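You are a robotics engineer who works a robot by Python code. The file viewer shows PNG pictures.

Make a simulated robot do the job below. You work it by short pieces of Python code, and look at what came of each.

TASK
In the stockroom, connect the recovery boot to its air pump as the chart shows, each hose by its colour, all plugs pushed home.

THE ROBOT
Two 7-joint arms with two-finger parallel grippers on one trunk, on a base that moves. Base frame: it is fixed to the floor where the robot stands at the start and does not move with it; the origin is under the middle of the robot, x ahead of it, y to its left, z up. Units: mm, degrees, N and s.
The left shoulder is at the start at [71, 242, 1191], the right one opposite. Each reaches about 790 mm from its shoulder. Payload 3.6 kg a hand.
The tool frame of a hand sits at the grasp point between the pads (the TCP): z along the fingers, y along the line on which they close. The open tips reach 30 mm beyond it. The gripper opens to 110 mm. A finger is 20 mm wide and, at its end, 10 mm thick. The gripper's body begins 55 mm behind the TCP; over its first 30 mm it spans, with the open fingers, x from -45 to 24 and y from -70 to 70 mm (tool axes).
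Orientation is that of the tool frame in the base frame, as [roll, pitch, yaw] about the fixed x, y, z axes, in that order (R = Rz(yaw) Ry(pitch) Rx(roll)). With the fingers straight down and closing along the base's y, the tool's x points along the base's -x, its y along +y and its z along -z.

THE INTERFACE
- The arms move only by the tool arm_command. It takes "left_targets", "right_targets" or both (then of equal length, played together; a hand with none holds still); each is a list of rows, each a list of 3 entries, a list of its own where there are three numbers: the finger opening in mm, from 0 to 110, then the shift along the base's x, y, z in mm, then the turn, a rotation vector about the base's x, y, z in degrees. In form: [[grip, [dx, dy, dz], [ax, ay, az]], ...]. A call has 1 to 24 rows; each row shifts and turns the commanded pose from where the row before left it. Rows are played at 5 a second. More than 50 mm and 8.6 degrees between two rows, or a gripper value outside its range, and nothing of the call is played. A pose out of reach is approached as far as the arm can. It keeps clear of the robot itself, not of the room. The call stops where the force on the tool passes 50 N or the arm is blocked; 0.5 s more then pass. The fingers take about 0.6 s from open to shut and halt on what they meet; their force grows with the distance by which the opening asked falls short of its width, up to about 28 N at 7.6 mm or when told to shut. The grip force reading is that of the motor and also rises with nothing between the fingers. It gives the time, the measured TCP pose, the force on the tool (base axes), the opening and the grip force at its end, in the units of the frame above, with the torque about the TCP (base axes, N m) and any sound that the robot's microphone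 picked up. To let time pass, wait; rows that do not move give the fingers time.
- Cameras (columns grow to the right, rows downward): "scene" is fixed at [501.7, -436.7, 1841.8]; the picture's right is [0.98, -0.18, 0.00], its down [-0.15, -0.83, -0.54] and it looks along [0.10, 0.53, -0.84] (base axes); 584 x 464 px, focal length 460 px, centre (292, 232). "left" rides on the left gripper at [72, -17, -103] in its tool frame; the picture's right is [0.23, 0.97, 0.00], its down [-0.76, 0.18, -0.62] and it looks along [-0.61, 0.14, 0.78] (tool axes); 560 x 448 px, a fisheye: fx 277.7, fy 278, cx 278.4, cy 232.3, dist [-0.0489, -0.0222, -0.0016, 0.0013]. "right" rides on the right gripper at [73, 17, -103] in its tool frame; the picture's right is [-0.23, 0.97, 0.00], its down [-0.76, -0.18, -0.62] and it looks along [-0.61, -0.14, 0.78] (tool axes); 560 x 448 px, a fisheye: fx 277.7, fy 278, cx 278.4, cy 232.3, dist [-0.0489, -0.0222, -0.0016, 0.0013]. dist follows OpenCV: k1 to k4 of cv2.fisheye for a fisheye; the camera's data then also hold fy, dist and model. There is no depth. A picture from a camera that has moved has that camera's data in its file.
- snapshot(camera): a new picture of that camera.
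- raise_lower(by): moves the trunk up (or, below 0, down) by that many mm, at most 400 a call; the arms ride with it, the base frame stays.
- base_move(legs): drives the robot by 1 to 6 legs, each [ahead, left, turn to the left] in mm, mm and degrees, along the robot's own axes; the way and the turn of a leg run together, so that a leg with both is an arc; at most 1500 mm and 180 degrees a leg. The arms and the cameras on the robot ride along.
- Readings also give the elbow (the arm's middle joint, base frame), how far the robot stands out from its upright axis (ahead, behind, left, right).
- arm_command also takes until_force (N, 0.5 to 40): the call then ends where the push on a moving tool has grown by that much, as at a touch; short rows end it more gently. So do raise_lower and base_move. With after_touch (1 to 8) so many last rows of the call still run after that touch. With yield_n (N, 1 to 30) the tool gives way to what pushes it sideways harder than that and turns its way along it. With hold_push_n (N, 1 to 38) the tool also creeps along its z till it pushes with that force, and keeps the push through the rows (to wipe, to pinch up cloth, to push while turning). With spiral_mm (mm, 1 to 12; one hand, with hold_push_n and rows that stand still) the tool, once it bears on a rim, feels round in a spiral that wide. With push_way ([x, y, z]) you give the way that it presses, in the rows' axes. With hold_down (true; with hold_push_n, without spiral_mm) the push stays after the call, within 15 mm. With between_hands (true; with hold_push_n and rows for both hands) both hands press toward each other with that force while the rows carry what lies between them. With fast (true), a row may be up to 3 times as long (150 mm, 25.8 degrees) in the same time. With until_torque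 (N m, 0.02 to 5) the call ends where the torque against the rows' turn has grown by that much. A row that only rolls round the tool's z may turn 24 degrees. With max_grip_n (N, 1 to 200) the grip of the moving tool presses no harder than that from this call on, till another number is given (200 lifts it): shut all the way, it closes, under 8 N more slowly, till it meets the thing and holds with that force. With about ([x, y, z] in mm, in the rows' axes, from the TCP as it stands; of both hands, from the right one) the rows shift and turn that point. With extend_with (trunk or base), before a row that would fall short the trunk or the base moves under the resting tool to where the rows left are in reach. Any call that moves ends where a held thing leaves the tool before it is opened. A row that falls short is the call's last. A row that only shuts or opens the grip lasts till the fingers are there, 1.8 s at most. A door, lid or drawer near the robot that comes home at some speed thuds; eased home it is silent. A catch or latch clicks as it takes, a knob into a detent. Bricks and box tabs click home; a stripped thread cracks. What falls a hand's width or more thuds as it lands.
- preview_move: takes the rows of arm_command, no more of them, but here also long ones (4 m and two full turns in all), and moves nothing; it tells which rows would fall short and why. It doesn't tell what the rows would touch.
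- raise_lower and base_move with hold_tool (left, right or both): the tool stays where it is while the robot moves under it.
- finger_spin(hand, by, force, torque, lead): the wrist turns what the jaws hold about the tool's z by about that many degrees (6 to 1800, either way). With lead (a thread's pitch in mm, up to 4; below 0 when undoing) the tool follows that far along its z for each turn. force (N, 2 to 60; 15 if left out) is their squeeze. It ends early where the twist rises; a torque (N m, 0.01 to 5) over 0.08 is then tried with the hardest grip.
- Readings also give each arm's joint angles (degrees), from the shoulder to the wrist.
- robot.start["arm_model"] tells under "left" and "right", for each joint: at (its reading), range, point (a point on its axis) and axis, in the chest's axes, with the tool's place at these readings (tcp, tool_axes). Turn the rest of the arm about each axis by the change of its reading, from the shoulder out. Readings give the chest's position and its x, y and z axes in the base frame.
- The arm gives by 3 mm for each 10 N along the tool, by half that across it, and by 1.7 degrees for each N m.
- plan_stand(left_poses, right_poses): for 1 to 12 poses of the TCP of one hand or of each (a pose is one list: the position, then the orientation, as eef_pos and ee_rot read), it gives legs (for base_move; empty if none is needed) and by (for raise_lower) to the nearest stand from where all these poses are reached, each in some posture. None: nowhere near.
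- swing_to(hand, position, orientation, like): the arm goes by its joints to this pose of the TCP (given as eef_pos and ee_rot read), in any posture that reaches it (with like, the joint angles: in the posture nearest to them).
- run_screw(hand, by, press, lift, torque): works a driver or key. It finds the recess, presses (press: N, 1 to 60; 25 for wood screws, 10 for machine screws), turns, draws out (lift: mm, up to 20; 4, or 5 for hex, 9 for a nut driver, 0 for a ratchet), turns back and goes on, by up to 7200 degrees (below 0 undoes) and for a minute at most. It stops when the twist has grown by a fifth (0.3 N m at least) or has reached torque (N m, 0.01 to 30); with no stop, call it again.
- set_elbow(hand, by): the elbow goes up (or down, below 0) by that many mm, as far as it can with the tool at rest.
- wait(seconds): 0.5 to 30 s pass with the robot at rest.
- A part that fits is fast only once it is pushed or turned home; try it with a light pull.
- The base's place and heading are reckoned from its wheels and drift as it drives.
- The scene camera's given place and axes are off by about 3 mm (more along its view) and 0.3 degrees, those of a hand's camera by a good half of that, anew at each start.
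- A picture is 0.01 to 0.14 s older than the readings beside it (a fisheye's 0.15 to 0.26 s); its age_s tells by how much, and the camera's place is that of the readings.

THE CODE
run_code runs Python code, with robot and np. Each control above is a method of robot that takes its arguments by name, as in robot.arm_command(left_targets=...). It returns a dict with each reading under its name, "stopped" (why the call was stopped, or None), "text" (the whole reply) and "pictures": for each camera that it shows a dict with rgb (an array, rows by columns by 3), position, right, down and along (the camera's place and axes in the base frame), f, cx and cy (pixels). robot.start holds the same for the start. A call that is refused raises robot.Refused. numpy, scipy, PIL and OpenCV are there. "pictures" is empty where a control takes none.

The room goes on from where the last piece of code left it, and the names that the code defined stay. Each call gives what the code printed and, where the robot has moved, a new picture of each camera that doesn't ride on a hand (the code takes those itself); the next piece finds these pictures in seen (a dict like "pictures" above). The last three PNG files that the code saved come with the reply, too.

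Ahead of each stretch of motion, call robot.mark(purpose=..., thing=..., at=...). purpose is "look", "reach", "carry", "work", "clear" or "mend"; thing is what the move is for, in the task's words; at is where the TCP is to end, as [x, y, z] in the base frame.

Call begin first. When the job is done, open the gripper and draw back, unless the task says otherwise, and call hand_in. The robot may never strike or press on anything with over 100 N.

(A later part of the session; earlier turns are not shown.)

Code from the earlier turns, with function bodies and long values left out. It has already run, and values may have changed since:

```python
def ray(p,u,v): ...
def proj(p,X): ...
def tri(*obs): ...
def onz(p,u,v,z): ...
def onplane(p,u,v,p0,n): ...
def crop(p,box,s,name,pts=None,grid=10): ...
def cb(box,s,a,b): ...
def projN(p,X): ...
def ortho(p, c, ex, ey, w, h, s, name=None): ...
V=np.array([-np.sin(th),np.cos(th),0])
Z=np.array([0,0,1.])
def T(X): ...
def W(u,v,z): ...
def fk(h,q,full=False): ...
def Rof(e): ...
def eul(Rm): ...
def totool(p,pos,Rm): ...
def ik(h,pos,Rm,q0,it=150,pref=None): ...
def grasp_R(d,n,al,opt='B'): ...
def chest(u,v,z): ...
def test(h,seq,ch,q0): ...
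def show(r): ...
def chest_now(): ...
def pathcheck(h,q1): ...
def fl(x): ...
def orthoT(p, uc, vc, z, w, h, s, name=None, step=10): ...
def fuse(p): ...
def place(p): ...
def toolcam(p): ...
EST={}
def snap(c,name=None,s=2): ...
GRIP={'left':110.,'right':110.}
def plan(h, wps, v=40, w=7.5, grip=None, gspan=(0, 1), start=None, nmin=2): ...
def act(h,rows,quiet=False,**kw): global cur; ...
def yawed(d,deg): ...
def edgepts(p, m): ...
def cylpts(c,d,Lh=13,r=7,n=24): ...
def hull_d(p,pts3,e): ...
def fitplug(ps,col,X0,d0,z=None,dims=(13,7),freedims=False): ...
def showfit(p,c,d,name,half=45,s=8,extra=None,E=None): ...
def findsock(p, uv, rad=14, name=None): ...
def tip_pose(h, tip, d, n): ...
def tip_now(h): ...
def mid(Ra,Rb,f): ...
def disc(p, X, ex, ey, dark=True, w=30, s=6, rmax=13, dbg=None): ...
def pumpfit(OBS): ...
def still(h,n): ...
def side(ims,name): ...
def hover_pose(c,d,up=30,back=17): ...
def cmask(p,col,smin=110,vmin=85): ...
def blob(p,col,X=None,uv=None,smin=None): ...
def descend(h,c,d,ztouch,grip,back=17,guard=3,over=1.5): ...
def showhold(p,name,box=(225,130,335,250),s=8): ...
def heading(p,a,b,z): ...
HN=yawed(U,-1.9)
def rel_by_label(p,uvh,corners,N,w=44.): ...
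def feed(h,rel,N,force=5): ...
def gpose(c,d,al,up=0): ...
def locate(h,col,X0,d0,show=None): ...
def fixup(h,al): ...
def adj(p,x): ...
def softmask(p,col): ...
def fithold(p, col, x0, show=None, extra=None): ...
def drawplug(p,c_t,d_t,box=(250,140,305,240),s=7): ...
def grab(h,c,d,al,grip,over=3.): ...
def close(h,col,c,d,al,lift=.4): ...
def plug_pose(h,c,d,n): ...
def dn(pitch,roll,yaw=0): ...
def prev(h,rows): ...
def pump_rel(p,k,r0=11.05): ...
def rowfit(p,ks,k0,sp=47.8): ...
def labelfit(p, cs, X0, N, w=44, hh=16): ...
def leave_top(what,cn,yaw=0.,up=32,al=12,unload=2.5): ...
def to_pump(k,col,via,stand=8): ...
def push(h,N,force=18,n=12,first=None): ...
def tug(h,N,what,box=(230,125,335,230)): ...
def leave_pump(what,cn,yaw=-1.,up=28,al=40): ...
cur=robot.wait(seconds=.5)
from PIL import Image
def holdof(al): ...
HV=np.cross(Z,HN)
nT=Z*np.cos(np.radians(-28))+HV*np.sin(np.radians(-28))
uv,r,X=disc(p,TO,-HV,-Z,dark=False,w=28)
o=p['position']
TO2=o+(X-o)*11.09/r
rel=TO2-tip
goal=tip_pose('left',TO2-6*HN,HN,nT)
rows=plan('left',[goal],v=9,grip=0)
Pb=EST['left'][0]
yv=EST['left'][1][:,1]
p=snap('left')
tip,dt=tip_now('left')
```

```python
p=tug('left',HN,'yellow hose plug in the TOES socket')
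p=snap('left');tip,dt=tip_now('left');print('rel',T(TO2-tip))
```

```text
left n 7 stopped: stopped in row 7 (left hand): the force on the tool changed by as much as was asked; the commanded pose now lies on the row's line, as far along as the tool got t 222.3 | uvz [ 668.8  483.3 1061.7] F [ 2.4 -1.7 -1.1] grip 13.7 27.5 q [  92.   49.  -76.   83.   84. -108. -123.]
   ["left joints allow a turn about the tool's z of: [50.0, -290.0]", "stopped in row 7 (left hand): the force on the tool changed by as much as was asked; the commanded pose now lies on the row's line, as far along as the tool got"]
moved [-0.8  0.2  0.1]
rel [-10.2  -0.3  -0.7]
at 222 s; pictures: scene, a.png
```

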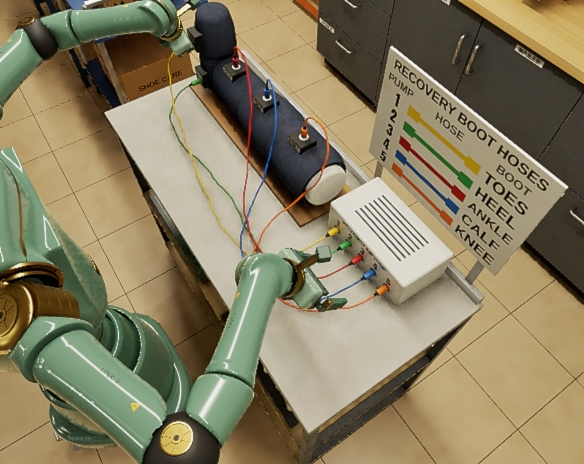

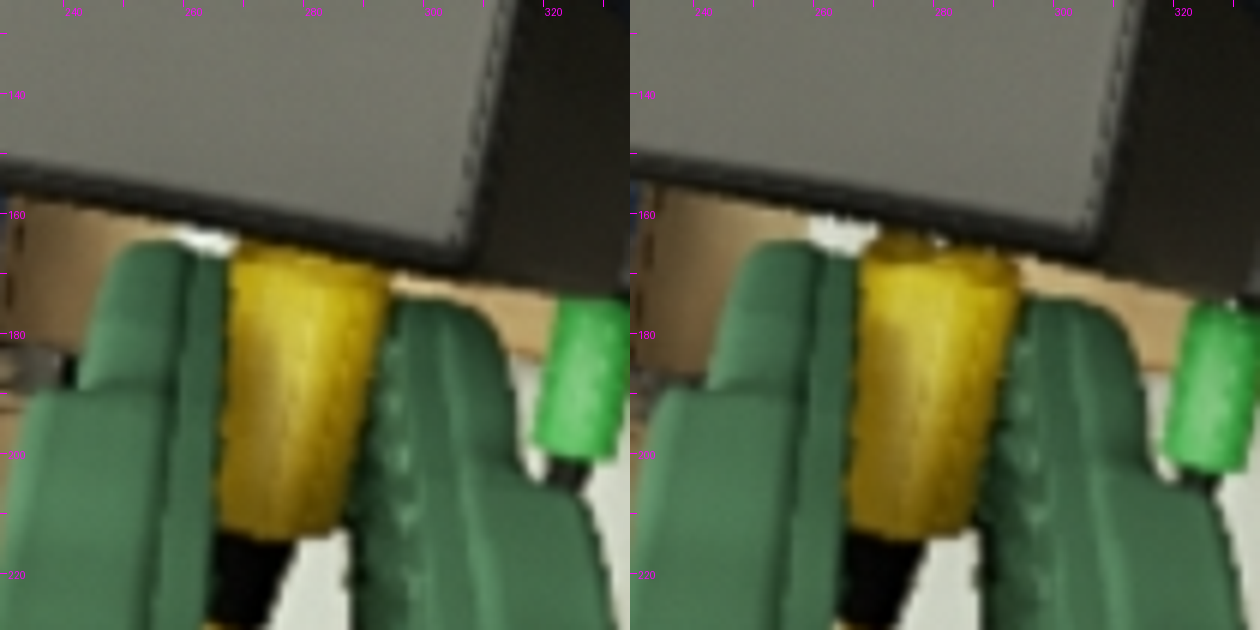

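```python
p0,R0=EST['left']
a=p0-50*R0[:,2]
Rend=grasp_R(yawed(HN,-8),Z*np.cos(np.radians(-8))+yawed(HV,-8)*np.sin(np.radians(-8)),62,'A')
Pend=W(545,440,1135)
test('left',[('back',a,R0),('end',Pend,Rend)],chest_now(),cur['left_joint angles'])
robot.mark(purpose='clear',thing='yellow hose plug in the TOES socket',at=fl(Pend))
GRIP['left']=32.
rows=[[32,fl(.6*HN),[0,0,0]]]+plan('left',[(a,R0),(Pend,Rend)],v=30,grip=110,gspan=(.3,.95))
prev('left',rows);print(len(rows))
```

```text
back     [ 102.   50.  -85.   89.   93. -113. -116.] err 0 0 way 0 elbow [ 327.  538. 1212.]
end      [  81.   88.  -66.  130.   64.  -56. -122.] err 0 0 way 0 elbow [ 145.  626. 1195.]
every row is in reach
10
at 222 s; pictures: scene
```

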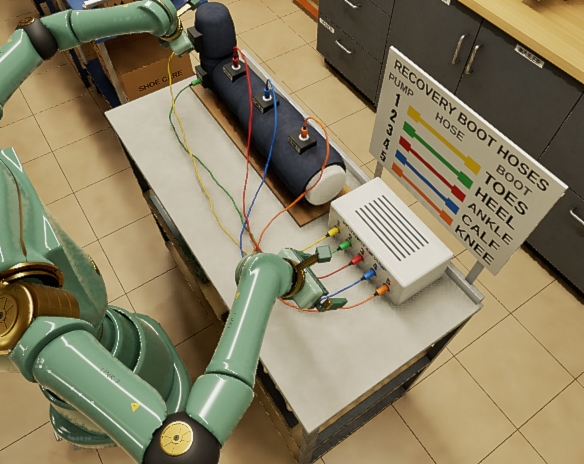

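```python
Rend=grasp_R(yawed(HN,-8),Z*np.cos(np.radians(-8))+yawed(HV,-8)*np.sin(np.radians(-8)),54,'A')
Pend=W(572,435,1130)
robot.mark(purpose='clear',thing='yellow hose plug in the TOES socket',at=fl(Pend))
GRIP['left']=32.
rows=[[32,fl(.6*HN),[0,0,0]]]+plan('left',[(a,R0),(Pend,Rend)],v=26,grip=110,gspan=(.33,.95))
prev('left',rows)
p=act('left',rows)
pl=snap('left');pr=snap('right');S=snap('scene')
Image.fromarray(pl['rgb']).resize((1400,1120),Image.LANCZOS).save('l.png')
Image.fromarray(pr['rgb']).resize((1400,1120),Image.LANCZOS).save('r.png')
Image.fromarray(S['rgb']).resize((1460,1160),Image.LANCZOS).save('s.png')
```

```text
every row is in reach
left n 10 stopped: None t 225.3 | uvz [ 572.2  435.2 1129.8] F [ 0.1 -0.2 -0.6] grip 110.0 0.0 q [  82.   79.  -63.  123.   76.  -70. -124.]
   ["left joints allow a turn about the tool's z of: [40.0, -290.0]"]
at 225 s; pictures: scene, l.png, r.png, s.png
```

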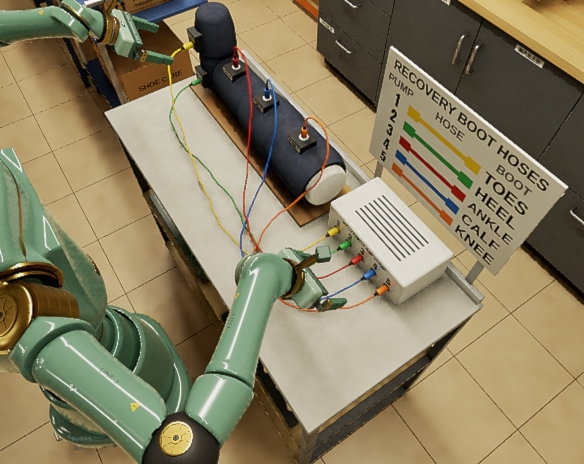

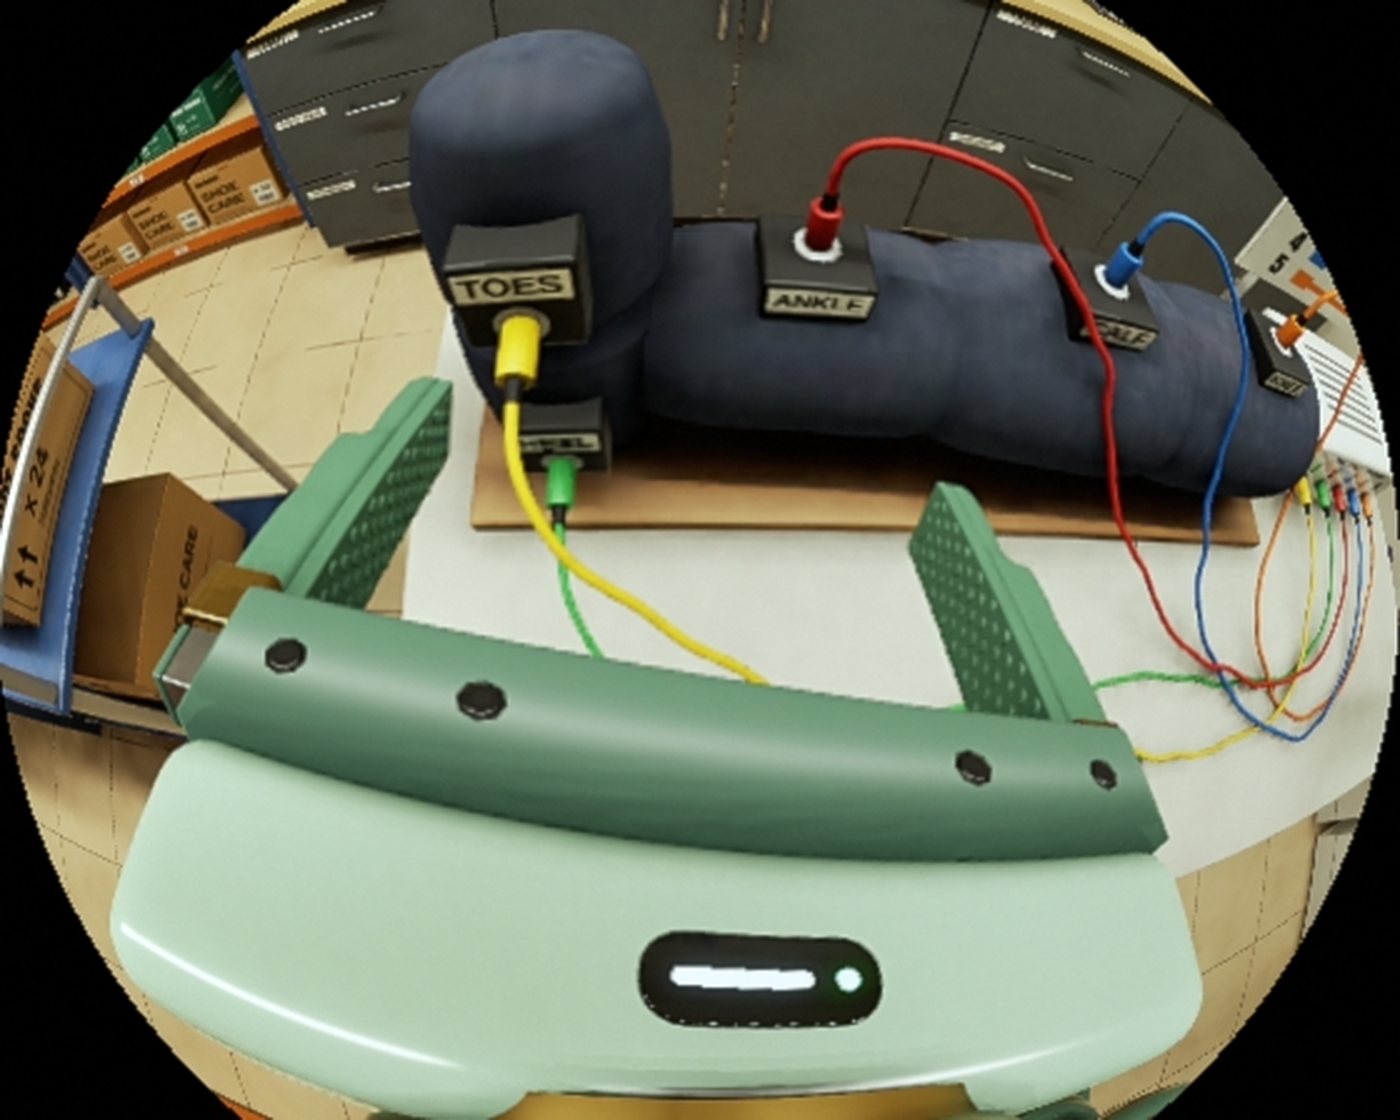

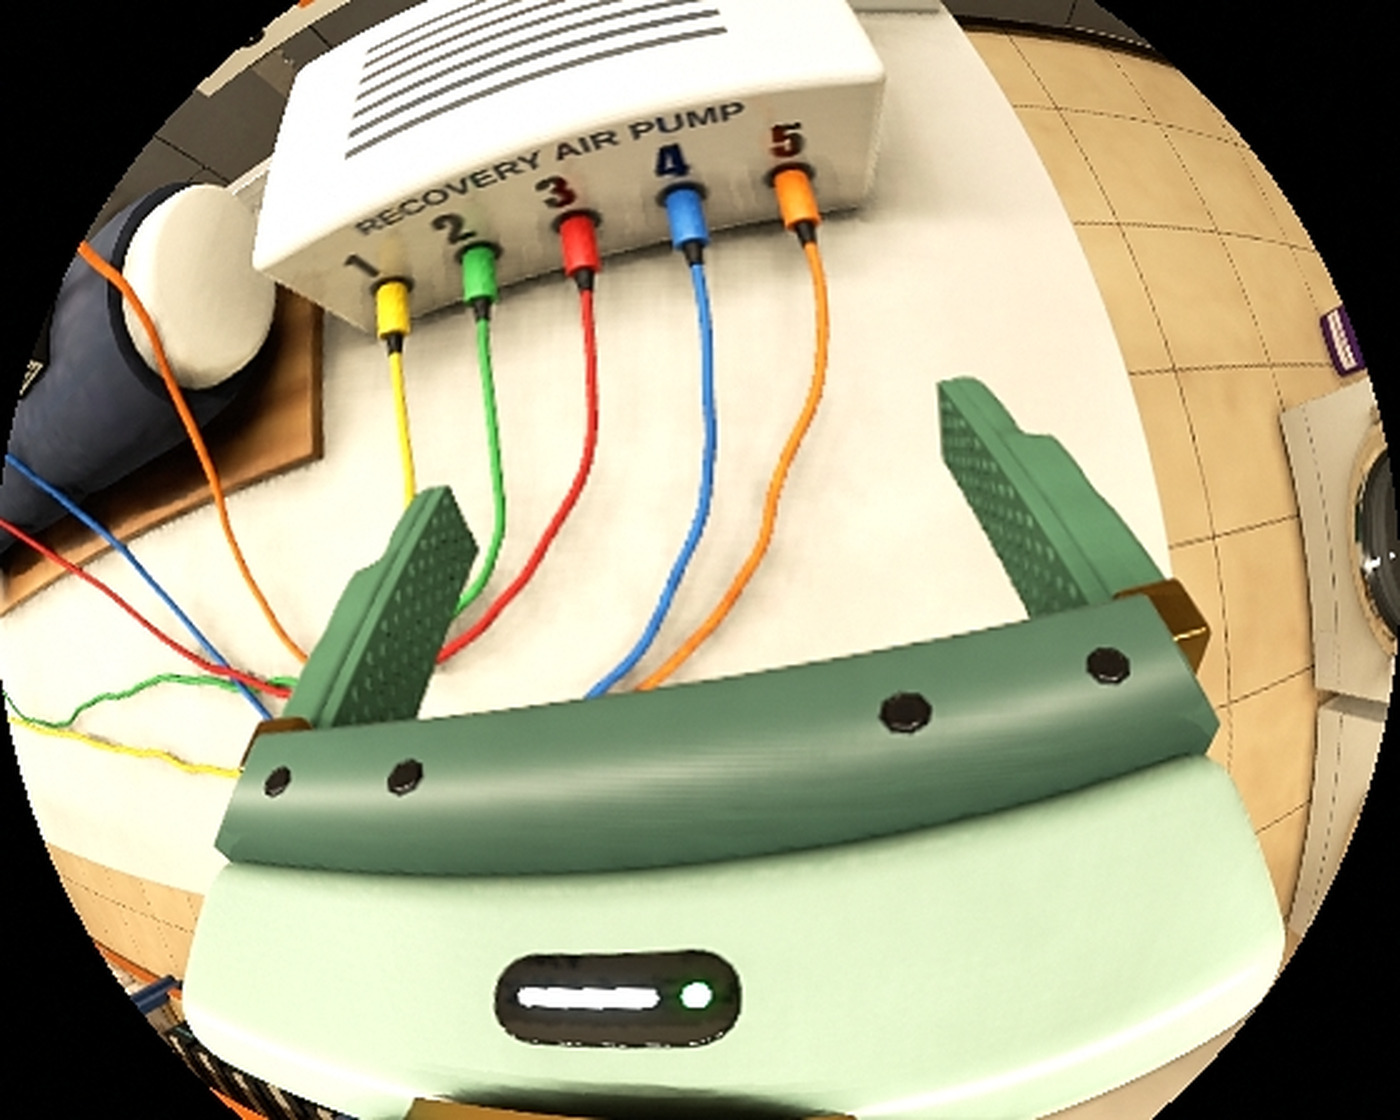

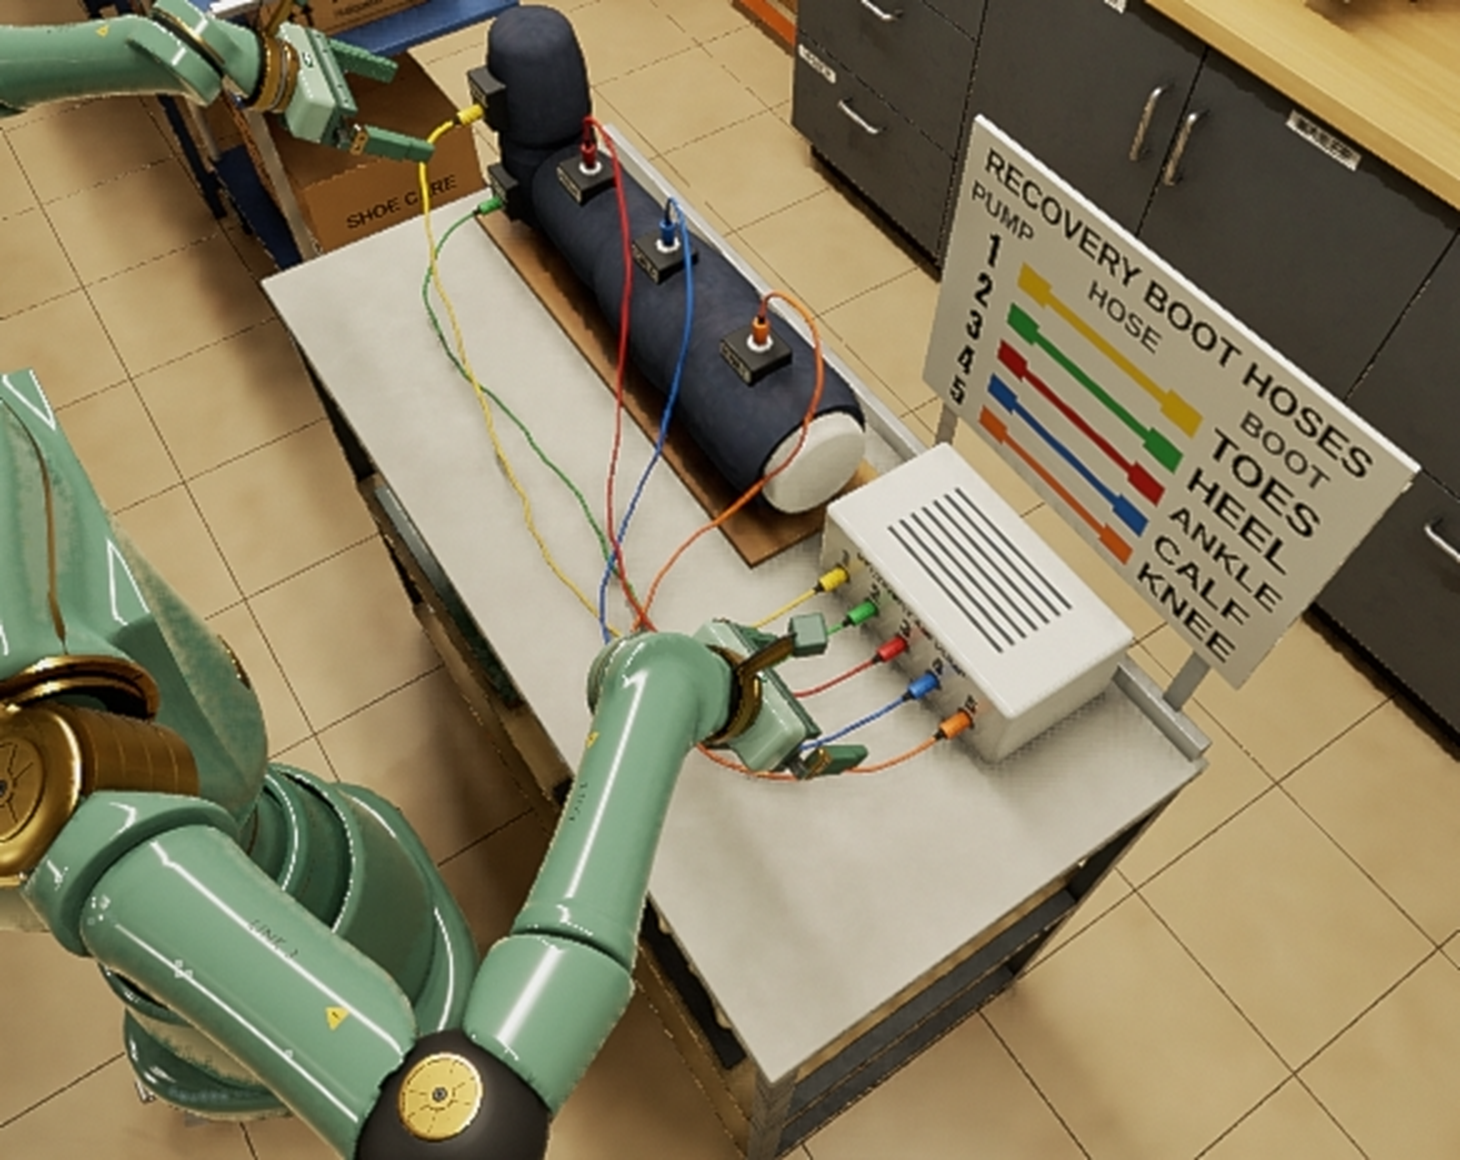

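```python
pl=snap('left');pr=snap('right')
bx=[(185,110,235,165),(200,170,250,225),(305,65,355,120),(425,82,475,137),(492,110,542,165)]
side([crop(pl,b,6,None,grid=0) for b in bx],'a.png')
crop(pr,(135,45,345,150),7,'b.png',grid=0)
print(cur['left_force'],cur['right_force'],cur['left_grip_width'],cur['right_grip_width'])
```

```text
[0.2, -0.1, -0.6] [-0.7, -0.2, -0.3] 110.0 110.0
at 225 s; pictures: a.png, b.png
```

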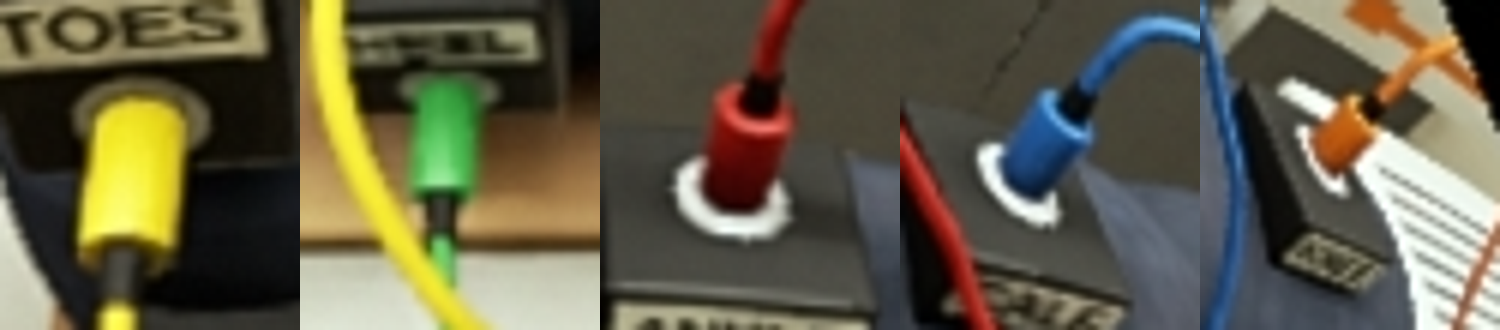

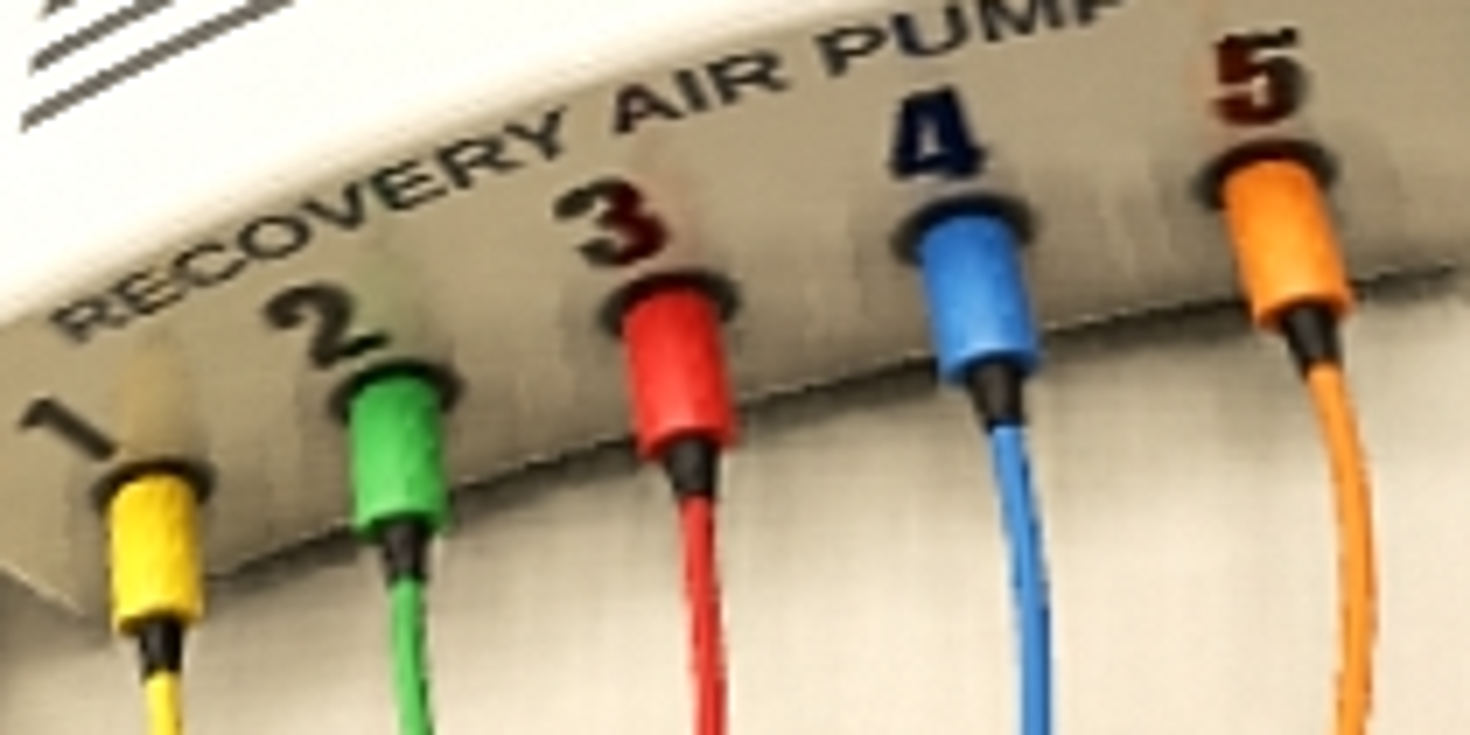

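Request:
hand_in()

```text
Handed in.
```

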